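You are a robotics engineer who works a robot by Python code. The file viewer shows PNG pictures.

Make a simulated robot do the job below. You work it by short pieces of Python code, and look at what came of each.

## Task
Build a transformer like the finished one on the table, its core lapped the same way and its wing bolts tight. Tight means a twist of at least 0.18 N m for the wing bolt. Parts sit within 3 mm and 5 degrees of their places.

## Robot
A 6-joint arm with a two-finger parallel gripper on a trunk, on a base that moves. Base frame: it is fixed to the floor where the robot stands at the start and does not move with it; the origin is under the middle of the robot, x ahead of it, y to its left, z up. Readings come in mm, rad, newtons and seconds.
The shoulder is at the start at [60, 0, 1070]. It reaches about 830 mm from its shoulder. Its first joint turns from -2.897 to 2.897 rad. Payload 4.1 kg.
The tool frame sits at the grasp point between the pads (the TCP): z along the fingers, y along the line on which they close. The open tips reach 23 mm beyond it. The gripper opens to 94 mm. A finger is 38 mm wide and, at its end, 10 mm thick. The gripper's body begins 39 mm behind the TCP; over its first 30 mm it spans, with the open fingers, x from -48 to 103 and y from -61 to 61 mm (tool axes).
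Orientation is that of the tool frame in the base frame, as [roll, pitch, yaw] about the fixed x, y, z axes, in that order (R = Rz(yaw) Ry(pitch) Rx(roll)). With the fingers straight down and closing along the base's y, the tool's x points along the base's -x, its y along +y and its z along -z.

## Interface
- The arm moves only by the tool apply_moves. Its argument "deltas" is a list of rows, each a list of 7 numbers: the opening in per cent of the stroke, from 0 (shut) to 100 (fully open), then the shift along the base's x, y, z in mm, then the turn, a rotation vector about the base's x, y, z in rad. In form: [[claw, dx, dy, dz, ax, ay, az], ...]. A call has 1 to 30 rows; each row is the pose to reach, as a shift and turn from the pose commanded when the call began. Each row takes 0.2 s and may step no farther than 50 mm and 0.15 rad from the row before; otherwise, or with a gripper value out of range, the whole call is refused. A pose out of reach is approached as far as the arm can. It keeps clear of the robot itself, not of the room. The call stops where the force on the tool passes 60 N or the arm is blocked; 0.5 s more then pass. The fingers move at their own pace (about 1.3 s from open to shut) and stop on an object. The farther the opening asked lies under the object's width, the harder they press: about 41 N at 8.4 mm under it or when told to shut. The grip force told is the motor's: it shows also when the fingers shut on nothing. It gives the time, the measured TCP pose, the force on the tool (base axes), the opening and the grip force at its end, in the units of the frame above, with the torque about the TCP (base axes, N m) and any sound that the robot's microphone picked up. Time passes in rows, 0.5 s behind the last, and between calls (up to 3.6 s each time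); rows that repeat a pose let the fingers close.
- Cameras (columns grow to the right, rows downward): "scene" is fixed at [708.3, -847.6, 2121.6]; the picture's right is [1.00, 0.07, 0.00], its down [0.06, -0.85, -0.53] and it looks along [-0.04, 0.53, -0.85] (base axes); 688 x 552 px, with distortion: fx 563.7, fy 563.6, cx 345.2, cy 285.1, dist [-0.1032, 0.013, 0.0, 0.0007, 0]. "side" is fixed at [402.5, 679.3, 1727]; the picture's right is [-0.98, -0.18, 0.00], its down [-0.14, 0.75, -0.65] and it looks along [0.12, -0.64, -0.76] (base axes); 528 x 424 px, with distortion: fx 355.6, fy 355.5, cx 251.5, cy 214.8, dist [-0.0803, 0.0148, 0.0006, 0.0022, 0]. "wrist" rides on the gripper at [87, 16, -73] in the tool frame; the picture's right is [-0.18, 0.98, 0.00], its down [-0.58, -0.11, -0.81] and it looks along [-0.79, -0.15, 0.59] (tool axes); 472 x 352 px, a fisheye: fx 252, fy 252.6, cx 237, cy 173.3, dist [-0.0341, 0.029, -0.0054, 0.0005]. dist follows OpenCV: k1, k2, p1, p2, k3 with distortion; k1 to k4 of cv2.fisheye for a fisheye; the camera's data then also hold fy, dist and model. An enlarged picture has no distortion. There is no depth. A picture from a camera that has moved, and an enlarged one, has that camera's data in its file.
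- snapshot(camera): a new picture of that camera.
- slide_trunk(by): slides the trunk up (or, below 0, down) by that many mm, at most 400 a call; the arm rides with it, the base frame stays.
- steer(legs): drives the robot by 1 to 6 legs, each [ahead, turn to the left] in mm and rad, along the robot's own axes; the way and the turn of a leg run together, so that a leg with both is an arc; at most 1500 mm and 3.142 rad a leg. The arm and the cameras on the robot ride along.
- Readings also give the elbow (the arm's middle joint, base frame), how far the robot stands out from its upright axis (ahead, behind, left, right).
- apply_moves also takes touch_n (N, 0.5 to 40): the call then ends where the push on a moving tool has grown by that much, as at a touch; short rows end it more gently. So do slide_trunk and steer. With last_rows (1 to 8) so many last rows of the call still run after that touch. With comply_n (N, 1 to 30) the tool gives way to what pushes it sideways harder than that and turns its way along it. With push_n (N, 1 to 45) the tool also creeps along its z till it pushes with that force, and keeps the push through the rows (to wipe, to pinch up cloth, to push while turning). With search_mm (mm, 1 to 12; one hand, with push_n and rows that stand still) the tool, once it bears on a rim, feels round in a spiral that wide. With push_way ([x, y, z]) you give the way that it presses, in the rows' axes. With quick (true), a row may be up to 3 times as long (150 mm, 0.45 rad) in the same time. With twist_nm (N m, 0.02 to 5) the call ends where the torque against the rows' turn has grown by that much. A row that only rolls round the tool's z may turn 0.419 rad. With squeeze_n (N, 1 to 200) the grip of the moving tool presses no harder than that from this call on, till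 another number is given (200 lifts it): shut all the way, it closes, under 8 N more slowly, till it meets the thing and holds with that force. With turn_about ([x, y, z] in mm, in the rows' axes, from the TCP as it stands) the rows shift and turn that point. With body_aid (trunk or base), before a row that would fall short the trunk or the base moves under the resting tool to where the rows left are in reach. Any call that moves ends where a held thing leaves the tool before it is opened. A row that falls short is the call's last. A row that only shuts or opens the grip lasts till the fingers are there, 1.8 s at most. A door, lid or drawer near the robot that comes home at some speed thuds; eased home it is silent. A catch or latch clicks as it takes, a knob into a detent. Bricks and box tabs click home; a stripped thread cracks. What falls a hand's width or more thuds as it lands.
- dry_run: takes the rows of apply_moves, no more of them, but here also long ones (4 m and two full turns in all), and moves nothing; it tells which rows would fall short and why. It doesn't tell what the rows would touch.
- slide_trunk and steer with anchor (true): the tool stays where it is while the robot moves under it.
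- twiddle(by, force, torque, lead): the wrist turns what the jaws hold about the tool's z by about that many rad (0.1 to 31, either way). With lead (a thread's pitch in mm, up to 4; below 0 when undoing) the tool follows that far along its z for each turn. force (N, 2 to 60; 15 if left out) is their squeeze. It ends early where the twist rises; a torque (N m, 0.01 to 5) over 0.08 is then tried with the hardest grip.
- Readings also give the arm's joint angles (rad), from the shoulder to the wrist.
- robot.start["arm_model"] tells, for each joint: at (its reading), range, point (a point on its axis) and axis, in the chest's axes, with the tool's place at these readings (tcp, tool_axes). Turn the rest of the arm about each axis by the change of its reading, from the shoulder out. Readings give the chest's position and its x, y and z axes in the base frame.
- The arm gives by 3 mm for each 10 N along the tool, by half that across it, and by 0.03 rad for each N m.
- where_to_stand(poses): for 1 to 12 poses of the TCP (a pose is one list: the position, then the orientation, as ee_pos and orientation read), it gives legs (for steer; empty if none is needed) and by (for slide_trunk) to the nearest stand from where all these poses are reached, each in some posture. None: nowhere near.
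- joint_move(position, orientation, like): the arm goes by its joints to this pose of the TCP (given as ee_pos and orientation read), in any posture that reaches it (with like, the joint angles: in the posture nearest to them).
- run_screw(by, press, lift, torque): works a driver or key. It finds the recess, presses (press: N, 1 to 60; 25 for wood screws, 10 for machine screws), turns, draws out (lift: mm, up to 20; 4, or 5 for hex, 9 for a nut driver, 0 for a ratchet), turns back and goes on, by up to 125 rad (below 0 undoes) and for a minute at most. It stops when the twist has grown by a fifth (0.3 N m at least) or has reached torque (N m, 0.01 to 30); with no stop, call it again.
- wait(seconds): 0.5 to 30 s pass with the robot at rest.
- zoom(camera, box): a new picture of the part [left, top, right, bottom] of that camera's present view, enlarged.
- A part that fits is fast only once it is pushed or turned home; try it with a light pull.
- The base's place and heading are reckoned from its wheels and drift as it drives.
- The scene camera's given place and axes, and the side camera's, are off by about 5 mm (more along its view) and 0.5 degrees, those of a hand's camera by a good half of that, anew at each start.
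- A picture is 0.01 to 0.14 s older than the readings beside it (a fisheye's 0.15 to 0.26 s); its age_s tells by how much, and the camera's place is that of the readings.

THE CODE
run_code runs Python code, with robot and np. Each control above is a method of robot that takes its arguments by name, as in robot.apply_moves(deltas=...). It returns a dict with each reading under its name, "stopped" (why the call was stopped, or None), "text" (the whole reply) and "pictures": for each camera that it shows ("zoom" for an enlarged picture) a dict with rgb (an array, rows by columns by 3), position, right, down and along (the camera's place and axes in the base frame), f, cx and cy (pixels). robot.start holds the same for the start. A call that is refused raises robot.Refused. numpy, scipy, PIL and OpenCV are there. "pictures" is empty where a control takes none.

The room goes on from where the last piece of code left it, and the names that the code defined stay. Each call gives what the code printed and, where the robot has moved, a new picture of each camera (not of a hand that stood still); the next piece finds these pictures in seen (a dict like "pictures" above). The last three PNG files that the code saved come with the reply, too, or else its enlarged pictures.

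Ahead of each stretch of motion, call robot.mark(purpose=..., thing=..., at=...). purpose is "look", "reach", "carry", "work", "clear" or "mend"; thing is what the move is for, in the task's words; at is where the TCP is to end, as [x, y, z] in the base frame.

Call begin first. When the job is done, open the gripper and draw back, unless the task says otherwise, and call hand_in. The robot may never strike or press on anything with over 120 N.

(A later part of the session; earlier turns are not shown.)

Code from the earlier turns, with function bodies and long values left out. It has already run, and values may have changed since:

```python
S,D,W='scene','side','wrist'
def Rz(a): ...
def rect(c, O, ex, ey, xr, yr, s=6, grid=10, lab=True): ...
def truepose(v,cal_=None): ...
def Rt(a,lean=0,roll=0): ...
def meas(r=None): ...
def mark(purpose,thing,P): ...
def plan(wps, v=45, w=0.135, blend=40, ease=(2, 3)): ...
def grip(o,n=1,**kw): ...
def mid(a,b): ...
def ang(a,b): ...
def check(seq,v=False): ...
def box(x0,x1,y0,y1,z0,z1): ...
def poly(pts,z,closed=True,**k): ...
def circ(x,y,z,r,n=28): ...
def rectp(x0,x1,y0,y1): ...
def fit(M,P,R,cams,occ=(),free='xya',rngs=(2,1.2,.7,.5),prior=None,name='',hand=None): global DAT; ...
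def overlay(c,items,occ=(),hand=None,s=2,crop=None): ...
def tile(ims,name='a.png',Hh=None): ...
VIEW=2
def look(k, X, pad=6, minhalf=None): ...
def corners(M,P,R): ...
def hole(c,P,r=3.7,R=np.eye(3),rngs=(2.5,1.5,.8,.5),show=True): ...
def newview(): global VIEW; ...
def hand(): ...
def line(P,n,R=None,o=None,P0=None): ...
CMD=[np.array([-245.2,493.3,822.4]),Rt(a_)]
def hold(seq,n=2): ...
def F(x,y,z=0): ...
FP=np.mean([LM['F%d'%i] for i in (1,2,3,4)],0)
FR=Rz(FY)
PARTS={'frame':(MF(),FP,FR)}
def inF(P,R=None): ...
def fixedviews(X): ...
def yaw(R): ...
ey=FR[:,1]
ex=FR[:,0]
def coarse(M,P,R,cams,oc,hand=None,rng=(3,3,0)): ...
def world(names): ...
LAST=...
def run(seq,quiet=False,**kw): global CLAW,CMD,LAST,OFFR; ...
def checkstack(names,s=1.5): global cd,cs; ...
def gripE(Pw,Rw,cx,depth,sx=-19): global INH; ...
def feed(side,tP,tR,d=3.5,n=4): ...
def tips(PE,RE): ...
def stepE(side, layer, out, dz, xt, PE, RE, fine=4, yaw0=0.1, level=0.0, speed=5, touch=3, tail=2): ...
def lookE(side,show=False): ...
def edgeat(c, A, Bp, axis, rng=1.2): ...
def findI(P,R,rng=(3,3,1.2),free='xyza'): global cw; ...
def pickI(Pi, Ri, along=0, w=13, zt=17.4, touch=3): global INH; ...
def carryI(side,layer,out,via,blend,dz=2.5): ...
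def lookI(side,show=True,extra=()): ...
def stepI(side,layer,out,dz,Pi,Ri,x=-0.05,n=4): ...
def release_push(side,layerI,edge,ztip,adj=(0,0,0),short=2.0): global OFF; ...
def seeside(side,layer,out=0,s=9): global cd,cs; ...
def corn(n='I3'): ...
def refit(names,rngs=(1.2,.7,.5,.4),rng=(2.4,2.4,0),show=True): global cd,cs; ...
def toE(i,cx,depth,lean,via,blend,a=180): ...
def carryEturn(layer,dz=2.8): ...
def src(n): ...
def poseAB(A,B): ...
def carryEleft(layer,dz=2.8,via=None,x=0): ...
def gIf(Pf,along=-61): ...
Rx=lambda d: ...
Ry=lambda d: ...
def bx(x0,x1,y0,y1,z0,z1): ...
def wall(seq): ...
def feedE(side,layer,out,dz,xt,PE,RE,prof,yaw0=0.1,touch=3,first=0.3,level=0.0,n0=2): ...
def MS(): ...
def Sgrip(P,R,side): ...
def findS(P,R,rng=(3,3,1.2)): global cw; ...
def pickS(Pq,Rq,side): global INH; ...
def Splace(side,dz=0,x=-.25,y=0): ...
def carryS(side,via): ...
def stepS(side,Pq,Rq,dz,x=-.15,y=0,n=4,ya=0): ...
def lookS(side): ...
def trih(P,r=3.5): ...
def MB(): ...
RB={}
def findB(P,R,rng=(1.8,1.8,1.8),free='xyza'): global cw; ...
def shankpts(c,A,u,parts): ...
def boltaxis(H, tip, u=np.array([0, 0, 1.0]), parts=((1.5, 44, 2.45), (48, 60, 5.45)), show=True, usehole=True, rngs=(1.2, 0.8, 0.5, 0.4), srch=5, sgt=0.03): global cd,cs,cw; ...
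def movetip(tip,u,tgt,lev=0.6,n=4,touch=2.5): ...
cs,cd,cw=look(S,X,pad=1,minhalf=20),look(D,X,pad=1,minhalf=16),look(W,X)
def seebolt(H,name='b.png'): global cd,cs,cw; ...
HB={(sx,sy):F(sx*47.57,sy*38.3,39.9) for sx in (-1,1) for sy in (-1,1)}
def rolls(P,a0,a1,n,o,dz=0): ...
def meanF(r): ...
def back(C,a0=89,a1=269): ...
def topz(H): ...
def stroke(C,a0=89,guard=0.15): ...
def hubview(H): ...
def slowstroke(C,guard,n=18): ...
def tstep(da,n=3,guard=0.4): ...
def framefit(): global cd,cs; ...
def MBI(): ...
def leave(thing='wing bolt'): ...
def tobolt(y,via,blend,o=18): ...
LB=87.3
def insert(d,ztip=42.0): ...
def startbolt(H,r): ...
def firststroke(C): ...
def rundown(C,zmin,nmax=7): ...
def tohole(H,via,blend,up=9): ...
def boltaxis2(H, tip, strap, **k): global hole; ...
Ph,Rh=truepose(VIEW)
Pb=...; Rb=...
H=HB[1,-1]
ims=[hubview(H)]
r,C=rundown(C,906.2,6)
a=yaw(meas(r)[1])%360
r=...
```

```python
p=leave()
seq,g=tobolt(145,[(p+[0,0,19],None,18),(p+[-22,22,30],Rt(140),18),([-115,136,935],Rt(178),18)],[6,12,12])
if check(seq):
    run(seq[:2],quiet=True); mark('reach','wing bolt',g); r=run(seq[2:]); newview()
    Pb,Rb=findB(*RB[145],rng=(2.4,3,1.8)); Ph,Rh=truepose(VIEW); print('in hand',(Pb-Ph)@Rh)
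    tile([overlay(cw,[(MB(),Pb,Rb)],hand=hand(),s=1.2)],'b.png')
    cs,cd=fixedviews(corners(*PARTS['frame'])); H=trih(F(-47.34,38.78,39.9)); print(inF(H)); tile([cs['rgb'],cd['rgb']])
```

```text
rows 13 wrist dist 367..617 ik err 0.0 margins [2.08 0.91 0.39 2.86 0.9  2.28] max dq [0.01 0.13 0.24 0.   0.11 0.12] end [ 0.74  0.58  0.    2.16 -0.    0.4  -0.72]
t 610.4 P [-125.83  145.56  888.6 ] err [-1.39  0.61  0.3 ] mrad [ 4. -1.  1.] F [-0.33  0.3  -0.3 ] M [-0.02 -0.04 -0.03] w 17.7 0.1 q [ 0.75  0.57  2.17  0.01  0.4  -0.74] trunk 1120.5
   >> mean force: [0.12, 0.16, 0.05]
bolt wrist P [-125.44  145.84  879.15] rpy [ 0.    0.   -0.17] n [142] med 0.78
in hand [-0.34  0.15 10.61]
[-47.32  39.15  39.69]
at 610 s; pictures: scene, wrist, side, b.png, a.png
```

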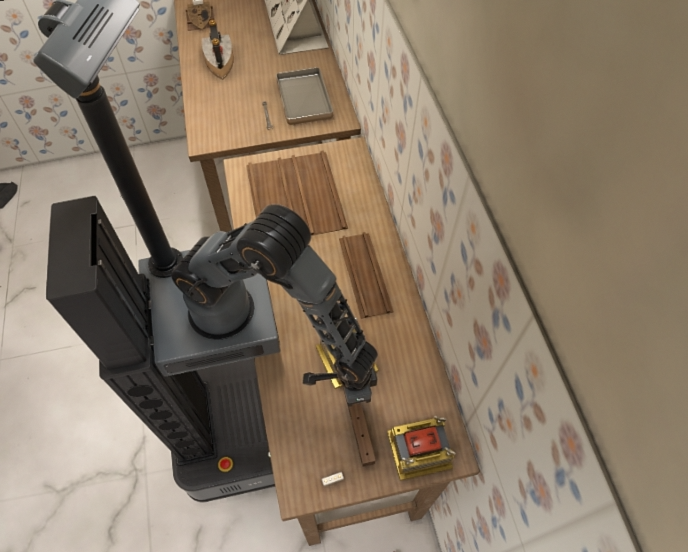

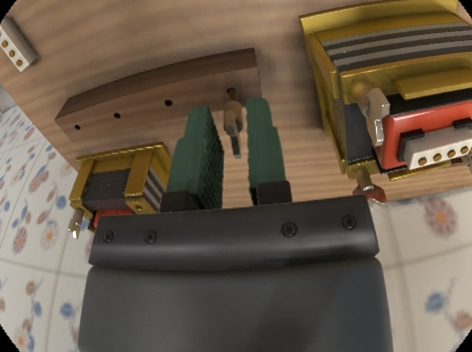

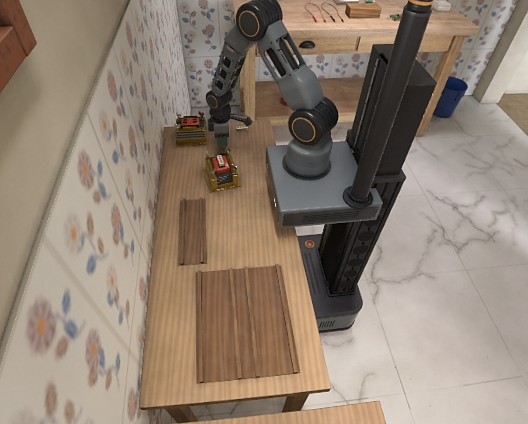

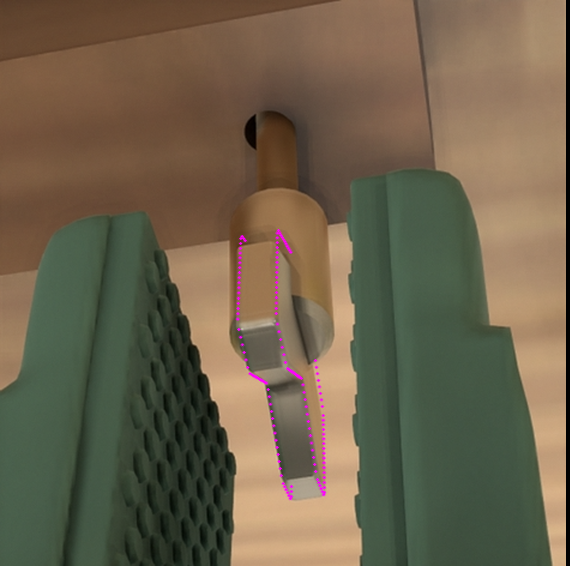

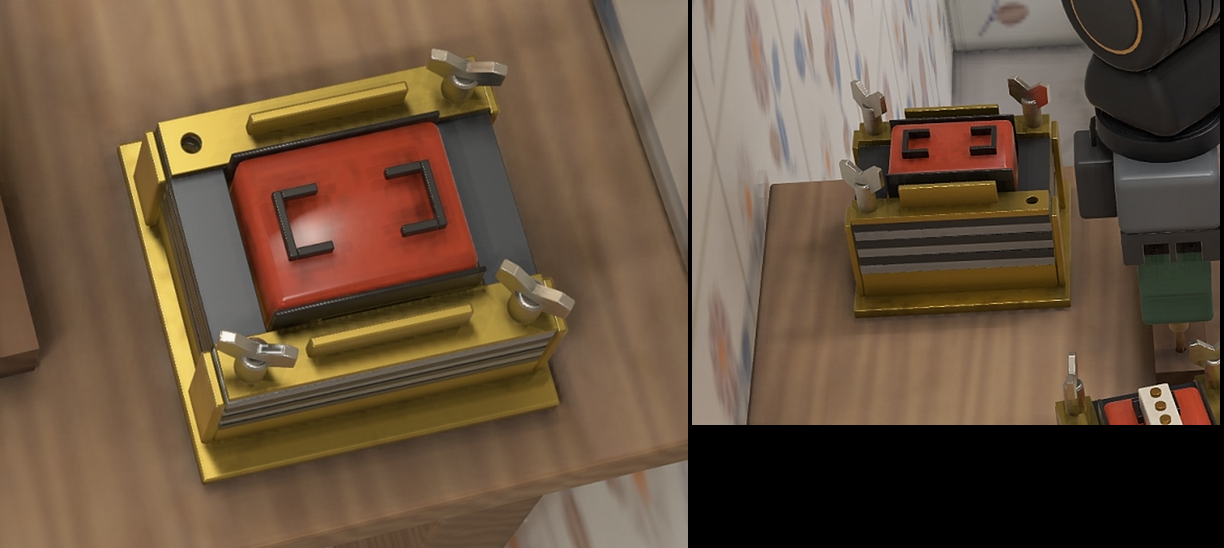

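```python
print(inF(hole(cs,H,r=3.5,show=False,rngs=(1,.7,.5))),inF(hole(cd,H,r=3.5,show=False,rngs=(1,.7,.5))))
run(line(CMD[0]+[.3,-.5,1.7],1,o=14),quiet=True); grip(0); print(LAST['width'])
def tohole(H,via,blend,up=9):
    p=CMD[0].copy(); R=Rt(179); t=H+[0,0,3+LB]-[.3,.5,.6]
    return hold(plan([(p+[0,0,48],None,None)]+via+[(t+[0,0,up],R,None),(t,None,None)],v=40,blend=[12]+list(blend)+[4],ease=(3,4))),t
H=F(-47.33,38.95,39.9); PARTS['S1']=(MS(),F(.24,38.8,39.85),FR@Rz(-.18)); LB=86
seq,t=tohole(H,[([-85,85,964],None,None)],[15])
if 2<LAST['width']<6 and check(seq):
    mark('carry','wing bolt',t-[0,0,44]); run(seq); newview()
    tip,u=boltaxis2(H,np.r_[H[:2],hand()[0][2]-LB],'S1'); print('hand',inF(hand()[0]))
```

```text
[-47.3   39.15  39.69] [-47.35  39.15  39.69]
t 612.1 P [-126.13  143.05  890.3 ] err [-1.99 -1.41  0.3 ] mrad [-1. -2.  2.] F [ 0.2  -1.83 -0.3 ] M [-0.15  0.02  0.02] w 2.9 41.4 q [ 0.75  0.57  2.17  0.    0.4  -0.73] trunk 1120.5
   >> mean force: [0.25, -1.18, -0.07]
2.9
rows 11 wrist dist 367..495 ik err 0.0 margins [2.07 1.36 0.39 2.86 1.19 2.24] max dq [0.02 0.06 0.13 0.   0.08 0.02] end [ 0.79  0.7   0.    1.65 -0.    0.8  -0.77]
t 614.5 P [-45.51  40.71 951.4 ] err [-0.02  1.04 -0.05] mrad [2. 1. 2.] F [ 0.22 -0.69 -1.2 ] M [0. 0. 0.] w 2.5 41.1 q [ 0.79  0.69  1.65  0.    0.8  -0.77] trunk 1120.5
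   >> mean force: [-0.1, -0.38, -0.76]
strap wrist P [  1.91  39.77 863.  ] rpy [ 0.    0.   -1.01] n [80] med 0.38
wrist shift [ 0.46 -0.44  0.  ]
tip [-47.1   42.15  42.69] minus hole [0.23 3.2  2.79] tilt mrad [ -2. -37.] n [161, 111] med 0.43
hand [-47.61  39.96 128.69]
at 615 s; pictures: scene, wrist, side, b.png
```

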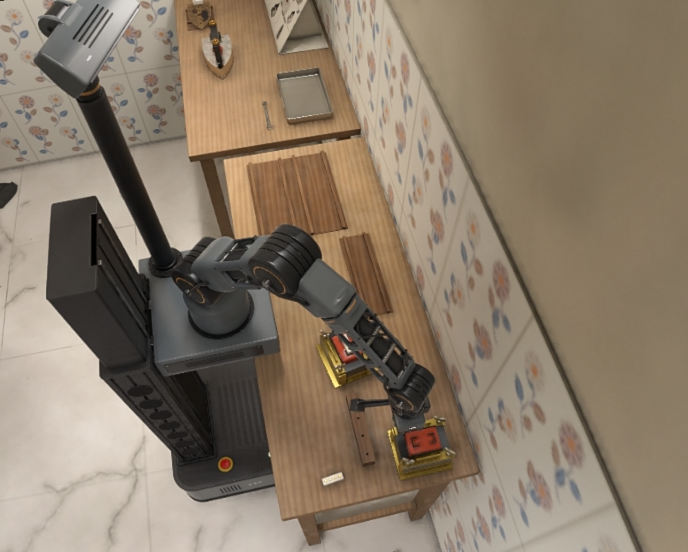

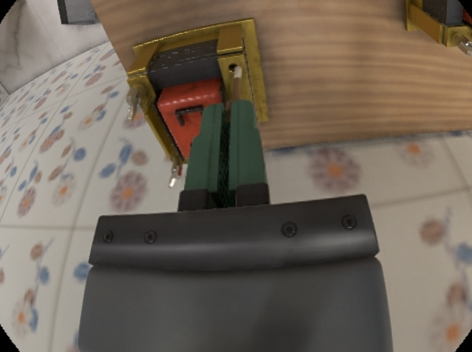

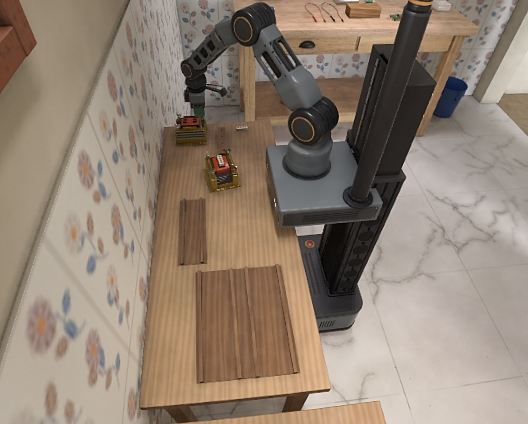

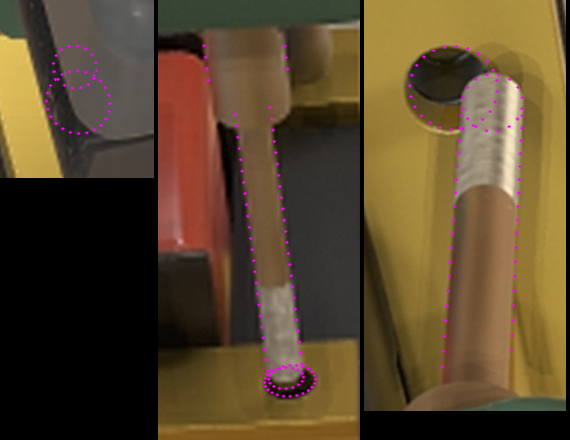

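```python
H=F(-47.32,39.12,39.8); PARTS['S1']=(MS(),F(.24,38.95,39.8),FR@Rz(-.2))
r=movetip(tip+ey*.35,u,F(-47.5,38.7,41.9),lev=0.85)
tip,u=boltaxis2(H,F(-47.5,38.7,41.9),'S1',srch=2); print('hand',inF(hand()[0]))
```

```text
move [-0.24 -1.13 -0.75]
t 615.9 P [-46.87  39.23 951.7 ] err [-1.12  0.68  0.99] mrad [-1.  1.  3.] F [ 0.12  0.07 -0.3 ] M [-0.03 -0.   -0.02] w 2.5 41.0 q [ 0.79  0.69  1.66 -0.04  0.78 -0.74] trunk 1120.5
   >> mean force: [0.19, 0.1, -0.31]
strap wrist P [  0.92  40.59 862.95] rpy [ 0.    0.   -1.03] n [93] med 0.37
wrist shift [ 1.46 -1.11  0.  ]
tip [-47.85  37.62  41.9 ] minus hole [-0.53 -1.5   2.1 ] tilt mrad [ 4. -9.] n [155, 108] med 0.38
hand [-48.48  38.48 128.51]
at 616 s; pictures: scene, wrist, side, b.png
```

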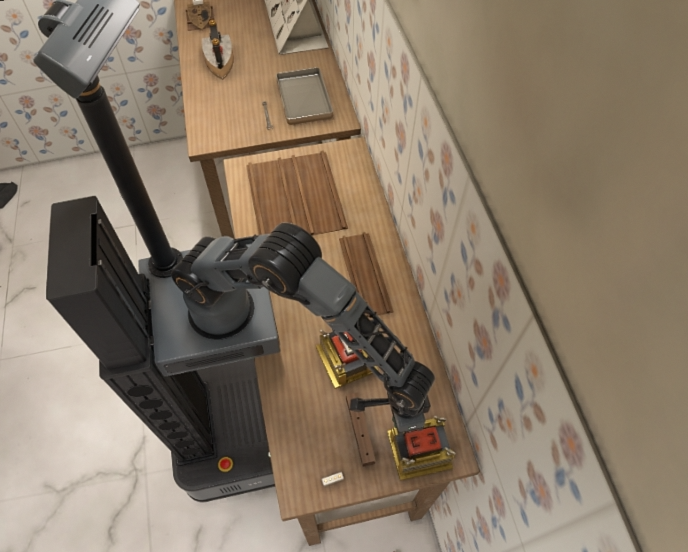

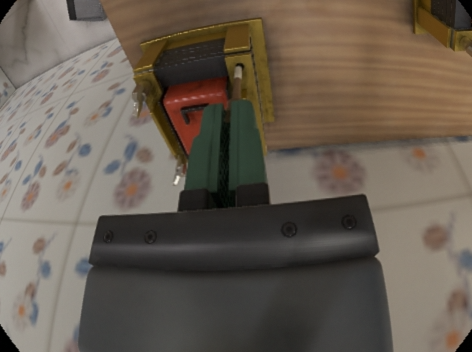

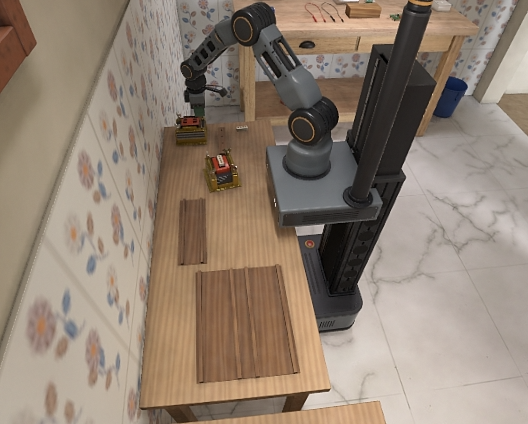

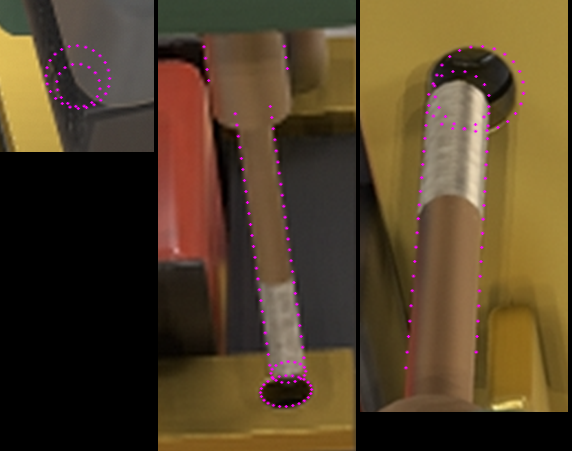

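```python
r=insert([.35,.6],ztip=42.2)
tile([hubview(HB[-1,1])],'a.png')
if r['stopped'] and hand()[0][2]-FP[2]<88.5: d=startbolt(HB[-1,1],r)
```

```text
t 619.7 P [-45.89  39.36 907.8 ] err [-0.51  0.22  0.37] mrad [3. 0. 3.] F [-0.65 -0.44  0.2 ] M [ 0.13 -0.01  0.04] w 2.6 41.2 q [ 0.79  0.78  1.66 -0.04  0.69 -0.74] trunk 1120.5
   >> stopped in row 16: the force on the tool changed by as much as was asked; the commanded pose now lies on the row's line, as far along as the tool got
STOPPED, cmd [-45.39  39.14 907.43]
hand [-47.89  39.19  85.59]
t 622.3 P [-45.89  39.36 908.  ] err [-0.42  0.28  1.67] mrad [-2. -1. -1.] F [-2.35 -4.94 -1.3 ] M [-0.02 -0.16  0.02] w 2.6 41.0 q [ 0.79  0.79  1.62 -0.03  0.75  0.83] trunk 1120.5
   >> mean force: [-0.84, -5.07, -0.46]
t 626.4 P [-46.7  39.8 908.4] err [-0.41  1.38  1.77] mrad [4. 3. 6.] F [-0.77 -0.51  0.3 ] M [ 0.04 -0.01 -0.02] w 33.8 0.1 q [ 0.8   0.78  1.64  0.    0.72 -2.35] trunk 1120.5
bolt wrist P [-47.38  37.12 899.44] rpy [ 0.    0.   90.31] n [139] med 0.53
in hand [3.02 0.4  9.22] frame [-49.47  35.87  76.29] hand [-49.07  38.86  85.51]
at 626 s; pictures: scene, wrist, side, a.png, b.png
```

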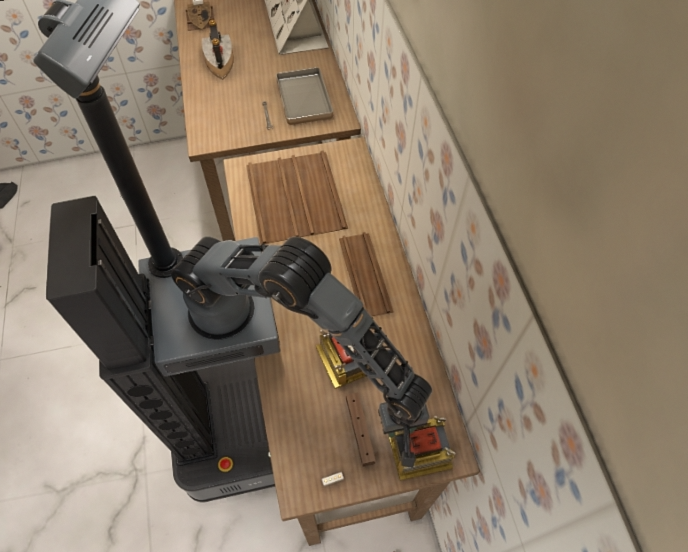

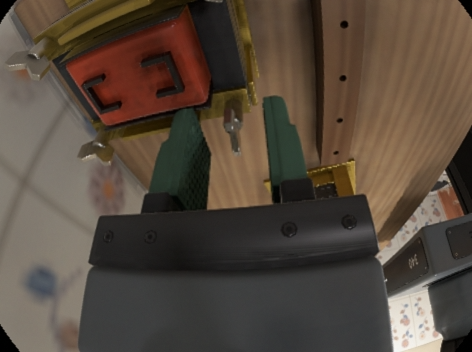

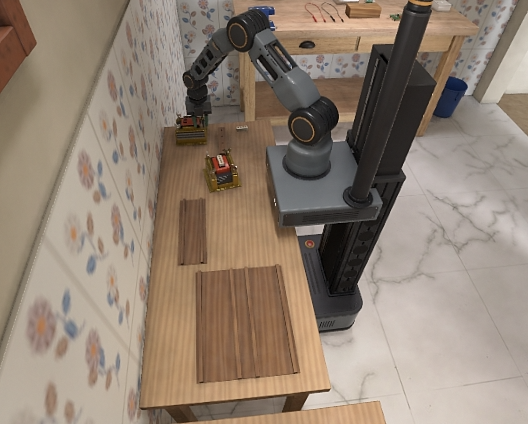

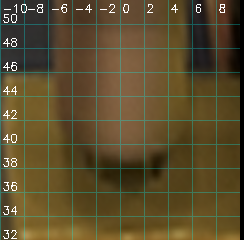

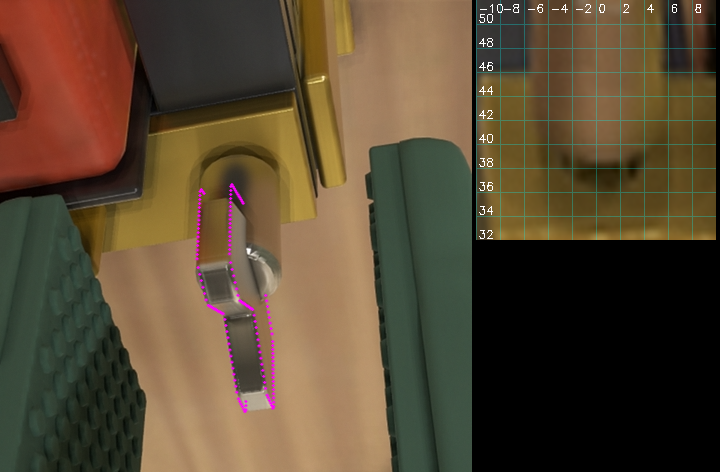

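```python
H=HB[-1,1]; ims=[hubview(H)]
r,C=firststroke(CMD[0]+[0,-.6,1.0]); ims.append(hubview(H))
if not r['stopped']:
    r,C=rundown(C,905.4,2); ims.append(hubview(H))
tile(ims,'b.png'); print(meas(r)[0],C)
```

```text
t 630.0 grip [-0.03 -0.15 -0.05] end [-0.49  5.96  2.86] Mz 0.08 w 2.8 None
t 636.8 grip [0.01 0.01 0.07] end [-2.35  1.46  0.45] Mz 0.02 w 2.7 None
t 643.0 grip [-0.36  0.25  0.41] end [-0.03  0.51 -0.05] Mz -0.01 w 2.8 None
[-47.57  40.78 906.3 ] [-46.44  38.74 906.63]
at 643 s; pictures: scene, wrist, side, b.png
```

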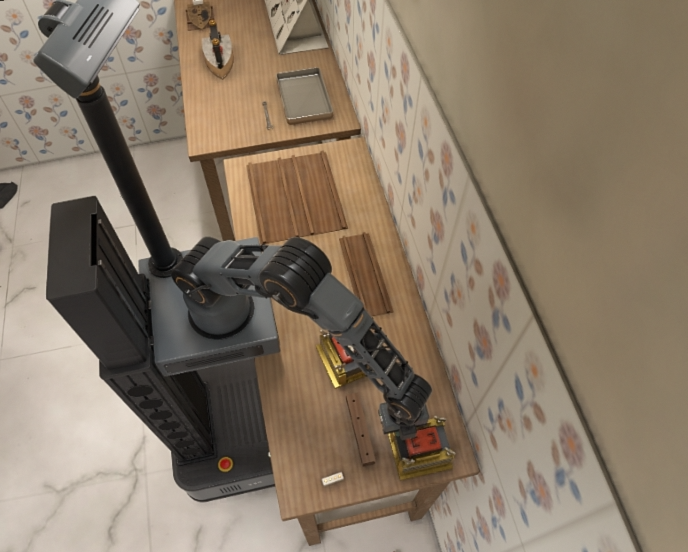

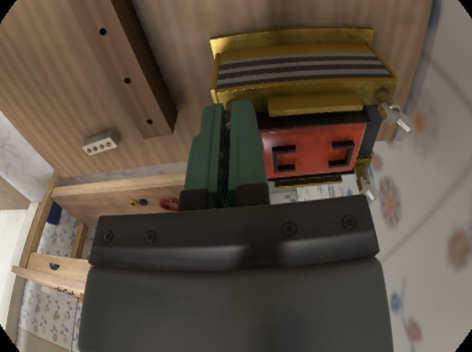

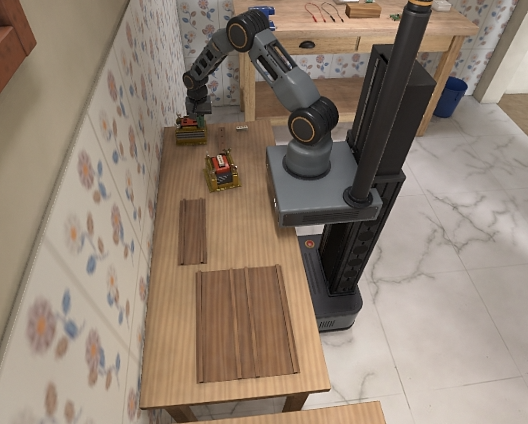

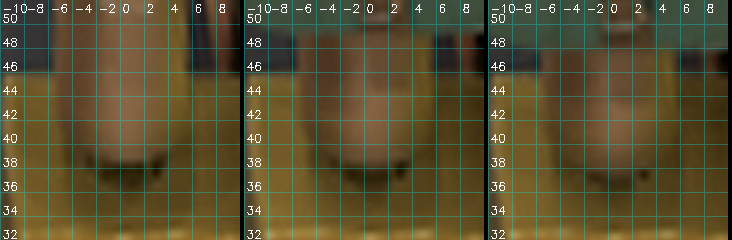

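```python
r,C=rundown(C,905.6,6)
a=yaw(meas(r)[1])%360; print('a',a,r['torque'])
if r['stopped'] and a>110: r=tstep(31,n=10,guard=0.48)
newview()
X=np.array([[-240,-36,800],[-185,-36,800],[-240,-10,816],[-185,-10,816.]])
c1,c2=look(S,X,pad=1,minhalf=20),look(D,X,pad=1,minhalf=16)
tile([hubview(H),c1['rgb'],c2['rgb']],'b.png')
```

```text
t 650.0 grip [-0.58 -0.03  0.12] end [ 0.16 -1.57 -0.26] Mz -0.04 w 2.6 None
t 657.0 grip [-2.58  0.41  0.13] end [-0.89  0.39  0.09] Mz 0.01 w 2.9 None
t 663.8 grip [-2.49  0.18 -0.07] end [-0.76 -2.02  3.05] Mz 0.05 w 2.9 None
t 670.8 grip [-0.01 -0.06 -0.09] end [-0.93  0.57  0.03] Mz 0.0 w 3.0 None
t 677.6 P [-47.73  39.47 906.9 ] err [-0.17  0.71  1.51] mrad [0. 0. 0.] F [0.33 0.43 0.3 ] M [-0.09 -0.07 -0.1 ] w 2.7 41.0 q [ 0.79  0.78  1.65 -0.01  0.7  -0.48] trunk 1119.0
   >> stopped in row 7: the torque grew by the amount asked; the commanded pose is now the measured one
STOPPED, cmd [-47.56  38.77 905.39]
t 677.6 grip [ 0.26 -0.2  -0.07] end [0.33 0.43 0.3 ] Mz -0.1 w 2.7 STOP
a 163.41768679838046 [-0.07, -0.09, -0.1]
a 133.7 cmd 132.4 M [0.0, 0.37, 0.36] F [3.4, -0.2, 0.4] w 2.7 None []
at 681 s; pictures: scene, wrist, side, b.png
```

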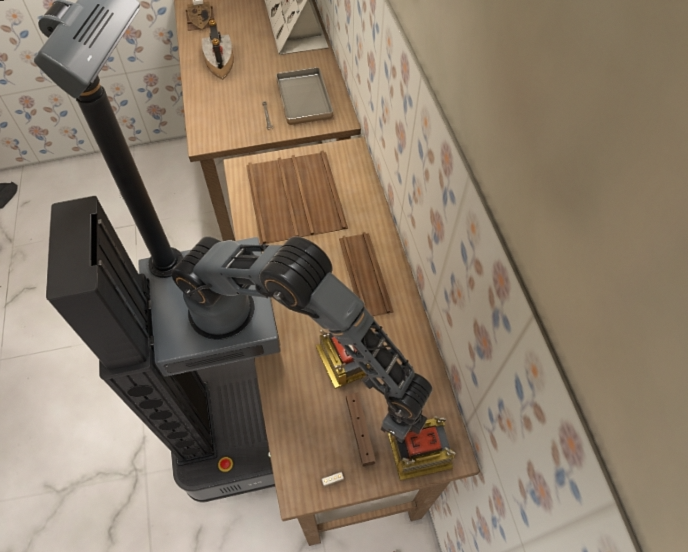

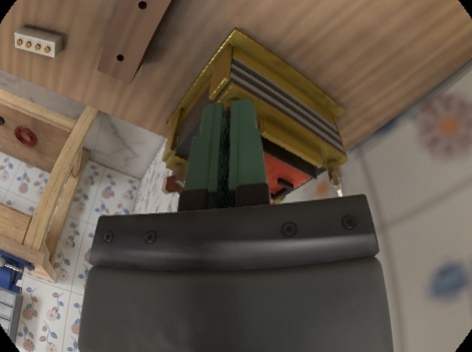

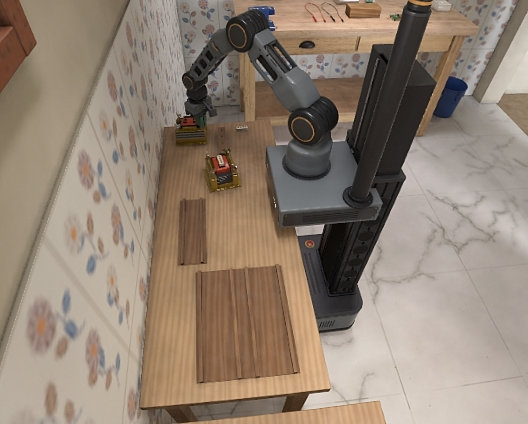

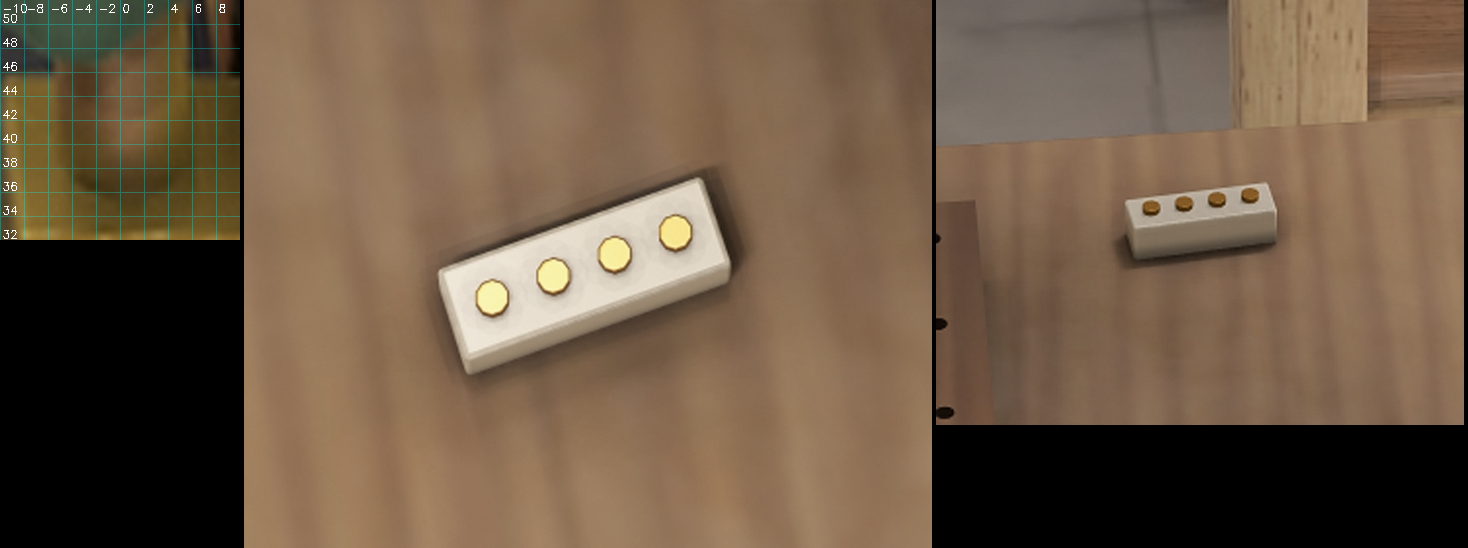

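```python
def revisit(Pr,a,via):
    off=np.array([-.4,.8,1.0]); g=np.array(Pr)-off; R=Rt(a); p=CMD[0].copy()
    seq=hold(plan([(p+[0,0,20],None,18)]+via+[(g+[0,0,22],R,18),(g,None,18)],v=35,blend=[8]+[20]*len(via)+[8],ease=(2,3)))
    if not(check(seq) and wall(seq)<125): return None
    run(seq[:2],quiet=True); mark('reach','wing bolt',g); run(seq[2:]); newview(); Ph,Rh=truepose(VIEW)
    Pb,Rb=findB(Ph+Rh@[.3,0,12.5],Rz(a),rng=(2.4,2.4,1.2)); print('in hand',(Pb-Ph)@Rh,'yaw diff',yaw(Rb)-yaw(Rh))
    tile([overlay(cw,[(MB(),Pb,Rb)],hand=hand(),s=1.2)],'b.png'); return (Pb-Ph)@Rh,yaw(Rb)-yaw(Rh)
p=leave()
res=revisit([47.6,38.8,906.3],153.0,[([0,39,934],Rt(143),18)])
```

```text
rows 9 wrist dist 495..568 ik err 0.0 margins [2.06 1.08 0.92 2.85 1.08 2.8 ] max dq [0.04 0.07 0.12 0.01 0.06 0.08] end [ 0.68  0.98  0.    1.26  0.    0.9  -0.2 ]
t 684.5 P [ 48.97  37.99 906.5 ] err [ 0.97 -0.01  1.2 ] mrad [0. 2. 1.] F [-0.74  0.32  0.4 ] M [ 0.02  0.02 -0.02] w 17.7 0.1 q [ 0.68  0.98  1.25 -0.    0.91 -0.19] trunk 1119.0
   >> mean force: [0.13, -0.25, -0.1]
bolt wrist P [ 46.63  39.12 895.04] rpy [  0.     0.   153.06] n [140] med 0.55
in hand [ 2.69 -0.88 12.44] yaw diff 0.017095551121173003
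at 685 s; pictures: scene, wrist, side, b.png
```

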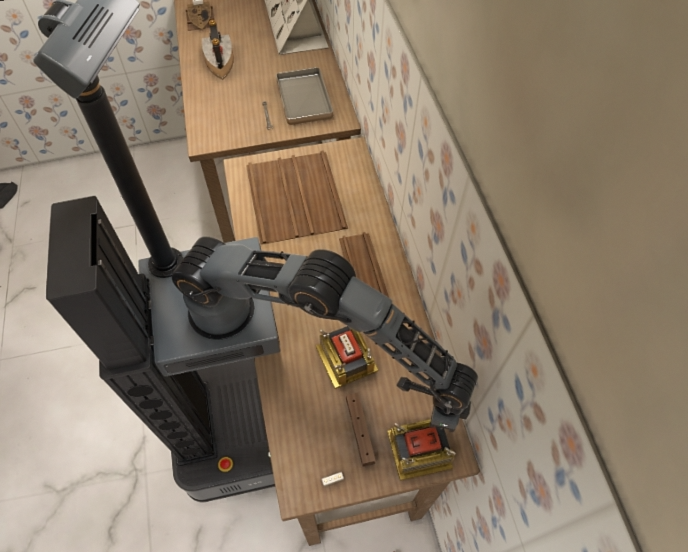

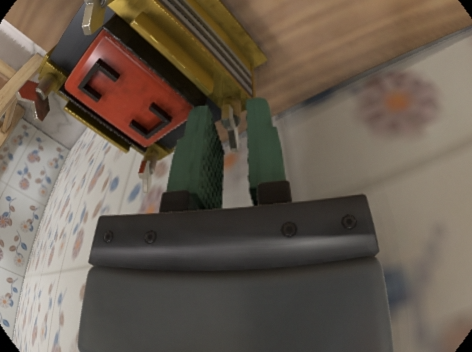

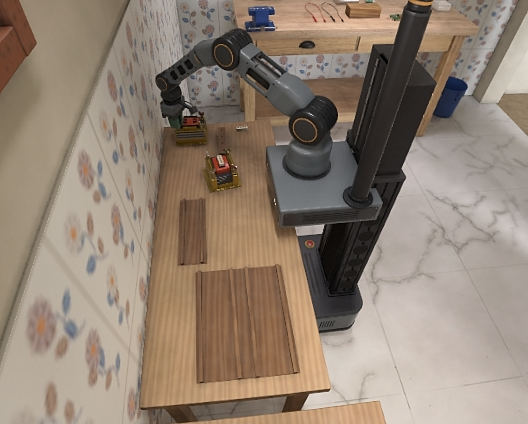

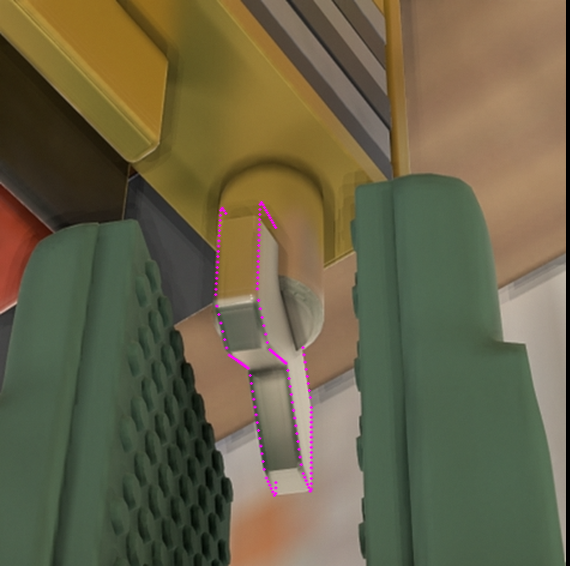

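```python
def snug(d,da=14):
    P=CMD[0]+CMD[1]@[d[0],d[1],0]; mark('work','wing bolt',P)
    r=run([(P,CMD[1],14)]+[(P,CMD[1],0)]*3)
    return tstep(da,n=5,guard=0.45)
r=snug([1.3,-1.1])
```

```text
t 685.8 P [ 48.15  37.29 906.8 ] err [ 1.8  -0.32  1.5 ] mrad [-1.  3.  3.] F [ 0.04 -0.22 -0.2 ] M [-0.02  0.05  0.06] w 2.7 41.3 q [ 0.68  0.98  1.26 -0.    0.91 -0.2 ] trunk 1119.0
   >> mean force: [0.08, -0.82, 0.07]
a 140.1 cmd 139.0 M [0.03, -0.01, 0.34] F [1.5, 0.6, 4.0] w 2.7 None []
at 688 s; pictures: scene, wrist, side
```

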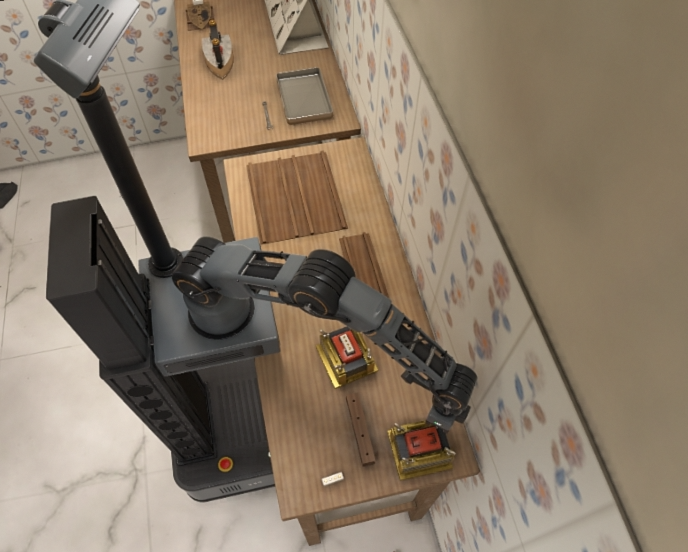

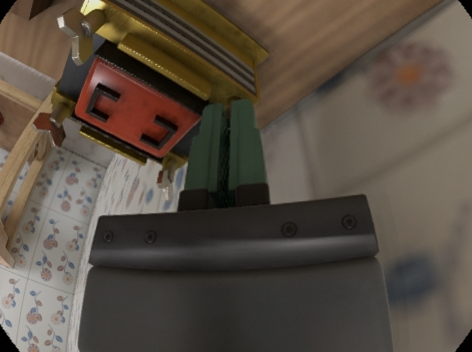

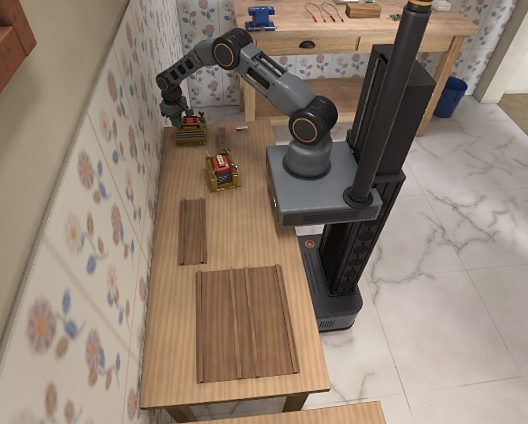

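```python
p=leave()
res=revisit([-49.6,-37.0,906.3],153.0,[([0,1,934],Rt(147),18)])
```

```text
rows 10 wrist dist 551..566 ik err 0.0 margins [1.96 1.1  1.21 2.86 1.08 2.58] max dq [0.05 0.03 0.03 0.   0.02 0.12] end [ 0.9   0.93  0.    1.35  0.    0.86 -0.42]
t 692.1 P [-49.39 -36.69 906.6 ] err [-0.19  1.11  1.3 ] mrad [-1. -4.  8.] F [-0.33 -1.15 -0.8 ] M [0.01 0.03 0.02] w 17.8 0.0 q [ 0.9   0.93  1.36  0.01  0.85 -0.43] trunk 1119.0
   >> mean force: [0.07, -0.1, -0.54]
bolt wrist P [-49.78 -34.74 894.51] rpy [  0.     0.   153.82] n [142] med 0.46
in hand [ 1.55  0.77 12.52] yaw diff 0.4461019095392089
at 692 s; pictures: scene, wrist, side, b.png
```

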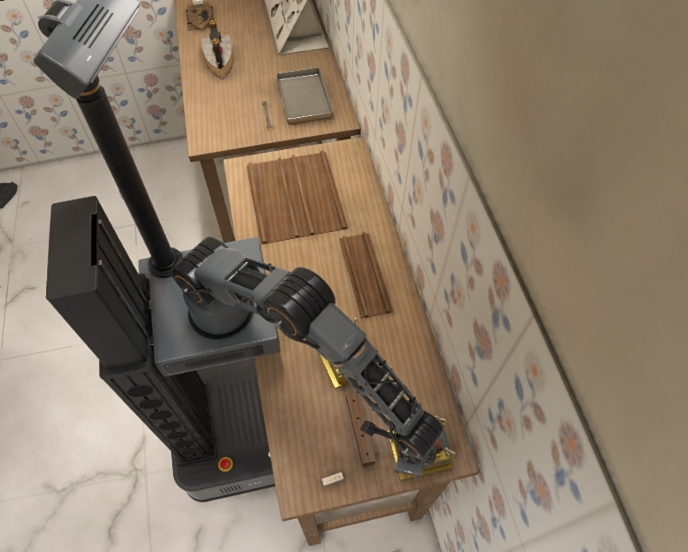

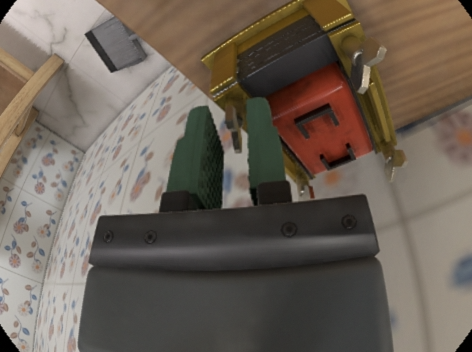

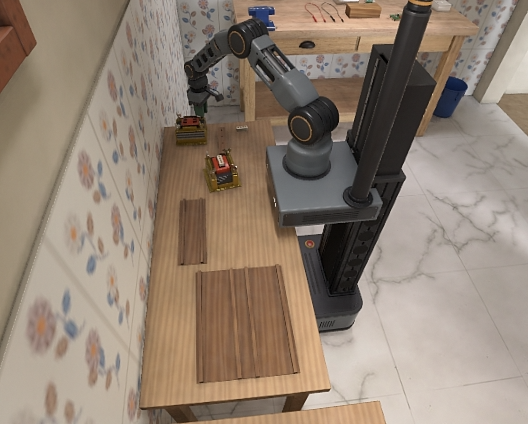

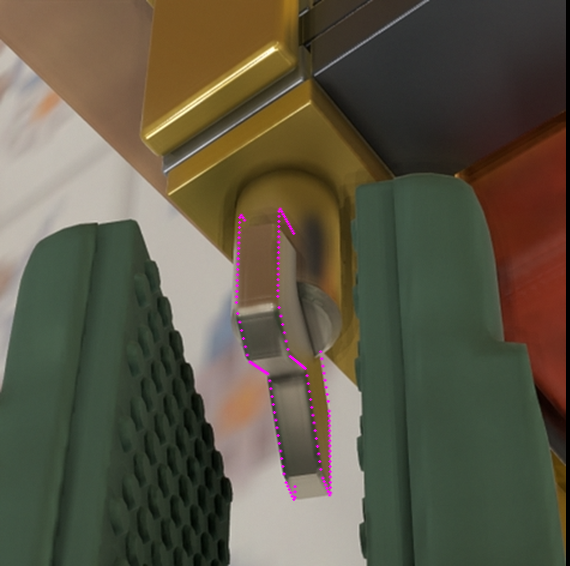

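```python
r=snug([.4,.5]); newview()
X=np.array([[-240,-36,800],[-185,-36,800],[-240,-10,816],[-185,-10,816.]])
c1,c2=look(S,X,pad=1,minhalf=20),look(D,X,pad=1,minhalf=16)
Pt,Rtb=mid('t1','t4'),Rz(ang('t1','t4')); print(Pt,yaw(Rtb))
tile([np.vstack([rect(c,np.r_[Pt[:2],z],Rtb[:,0],Rtb[:,1],(-30,30),(-14,14),s=11,grid=2) for c in (c1,c2)]) for z in (812.1,800.1)],'b.png')
```

```text
t 693.2 P [-49.55 -36.54 906.5 ] err [-0.22  0.63  1.2 ] mrad [-3. -3.  8.] F [ 0.95 -1.42 -0.5 ] M [-0.11  0.16 -0.01] w 2.6 40.9 q [ 0.9   0.93  1.36  0.    0.85 -0.42] trunk 1119.0
   >> mean force: [-0.33, -1.9, -0.2]
a 139.9 cmd 139.0 M [-0.36, -0.27, 0.34] F [-1.0, -1.9, 1.1] w 2.6 None []
[-213.38  -22.22  813.61] 6.092020262093888
at 696 s; pictures: scene, wrist, side, b.png
```

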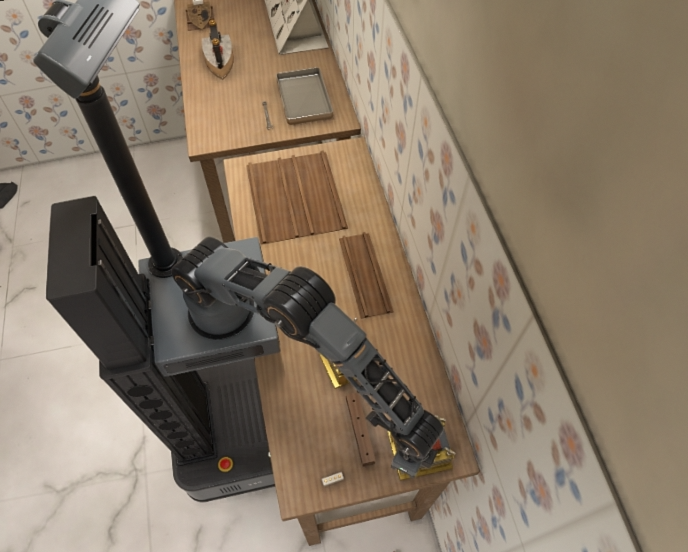

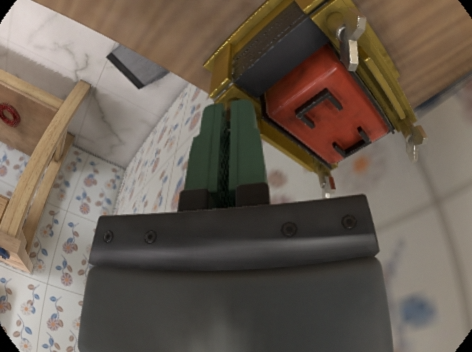

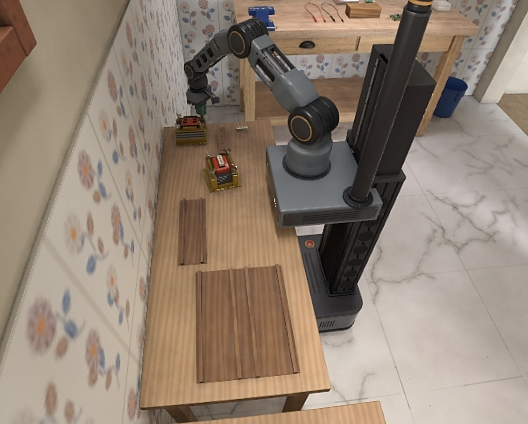

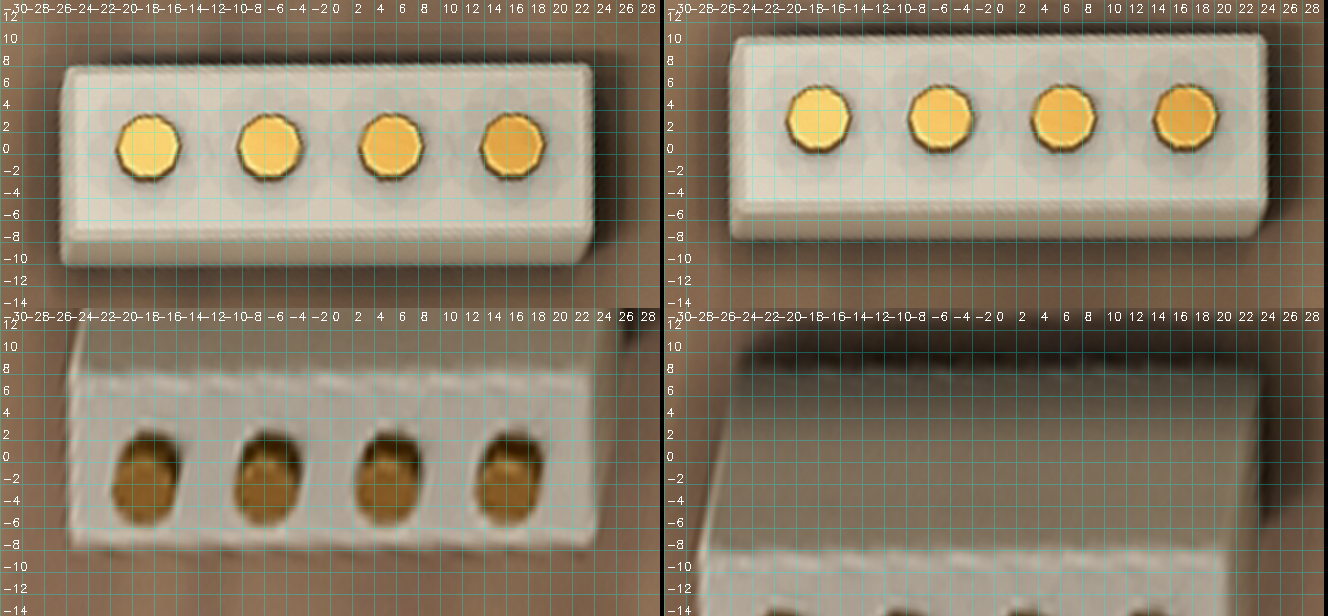

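```python
def MT(): return dict(e=np.vstack([poly(rectp(-23.8,23.8,-7.8,7.8),-.15,step=1.0)]+[circ(x,0,1.4,2.85,14) for x in (-16.5,-5.5,5.5,16.5)]),b=[box(-23.6,23.6,-7.6,7.6,-12,-.3)])
Pt,Rtb=fit(MT(),np.r_[Pt[:2],812.1],Rtb,[c1,c2],free='xyza',rngs=(.8,.6,.4),name='block')
p=leave(); gR=Rt(180+yaw(Rtb)); gP=Pt+[0,0,16.5]; pre=gP+[0,0,15]-[0,.6,1.0]
seq=hold(plan([(p+[0,0,20],None,18),(p+[-45,3,26],Rt(152),24),(pre+[14,-1,45],gR,30),(pre,None,30)],blend=[8,20,25],ease=(2,3)))
if check(seq):
    run(seq[:2],quiet=True); mark('reach','terminal block',gP); run(seq[2:]); newview()
    cw=look(W,corners(MT(),Pt,Rtb)); P=coarse(MT(),Pt,Rtb,[cw],[],hand(),rng=(3,3,1.2)); Pq,Rq=fit(MT(),P,Rtb,[cw],free='xyza',rngs=(.8,.5,.4),hand=hand(),name='block wrist'); print(hand()[0])
    tile([overlay(cw,[(MT(),Pq,Rq)],hand=hand(),s=1.2)],'b.png')
    P2,R2=framefit()
    cs,cd=fixedviews(np.array([F(x,y,z) for x in (-40,40) for y in (-30,30) for z in (45,62)]))
    tile([np.vstack([rect(c,F(0,0,z),ex,ey,(-32,32),(-16,16),s=10,grid=2) for c in (cs,cd)]) for z in (58,54)],'a.png')
```

```text
block P [-213.3   -21.94  812.24] rpy [0.   0.   6.54] n [161, 172] med 0.79
rows 12 wrist dist 461..550 ik err 0.0 margins [1.7  1.16 0.77 2.86 1.13 1.73] max dq [0.04 0.05 0.09 0.01 0.06 0.17] end [ 1.17  0.85  0.    1.79  0.    0.5  -1.27]
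t 699.6 P [-212.65  -21.02  844.1 ] err [0.65 1.52 1.36] mrad [1. 0. 2.] F [-0.18  0.47 -0.8 ] M [ 0.01 -0.03  0.02] w 29.6 0.0 q [ 1.16  0.84  1.8   0.    0.5  -1.27] trunk 1119.0
   >> mean force: [0.28, -0.15, -0.39]
block wrist P [-212.26  -21.7   812.69] rpy [0.   0.   6.41] n [176] med 0.32
[-212.6   -20.75  844.22]
frame P [  1.71   0.66 823.15] rpy [ 0.    0.   -0.85] n [284, 289] med 0.98
   in frame [0.13 0.12 0.  ] [ 0.    0.   -0.02]
at 700 s; pictures: scene, wrist, side, b.png, a.png
```

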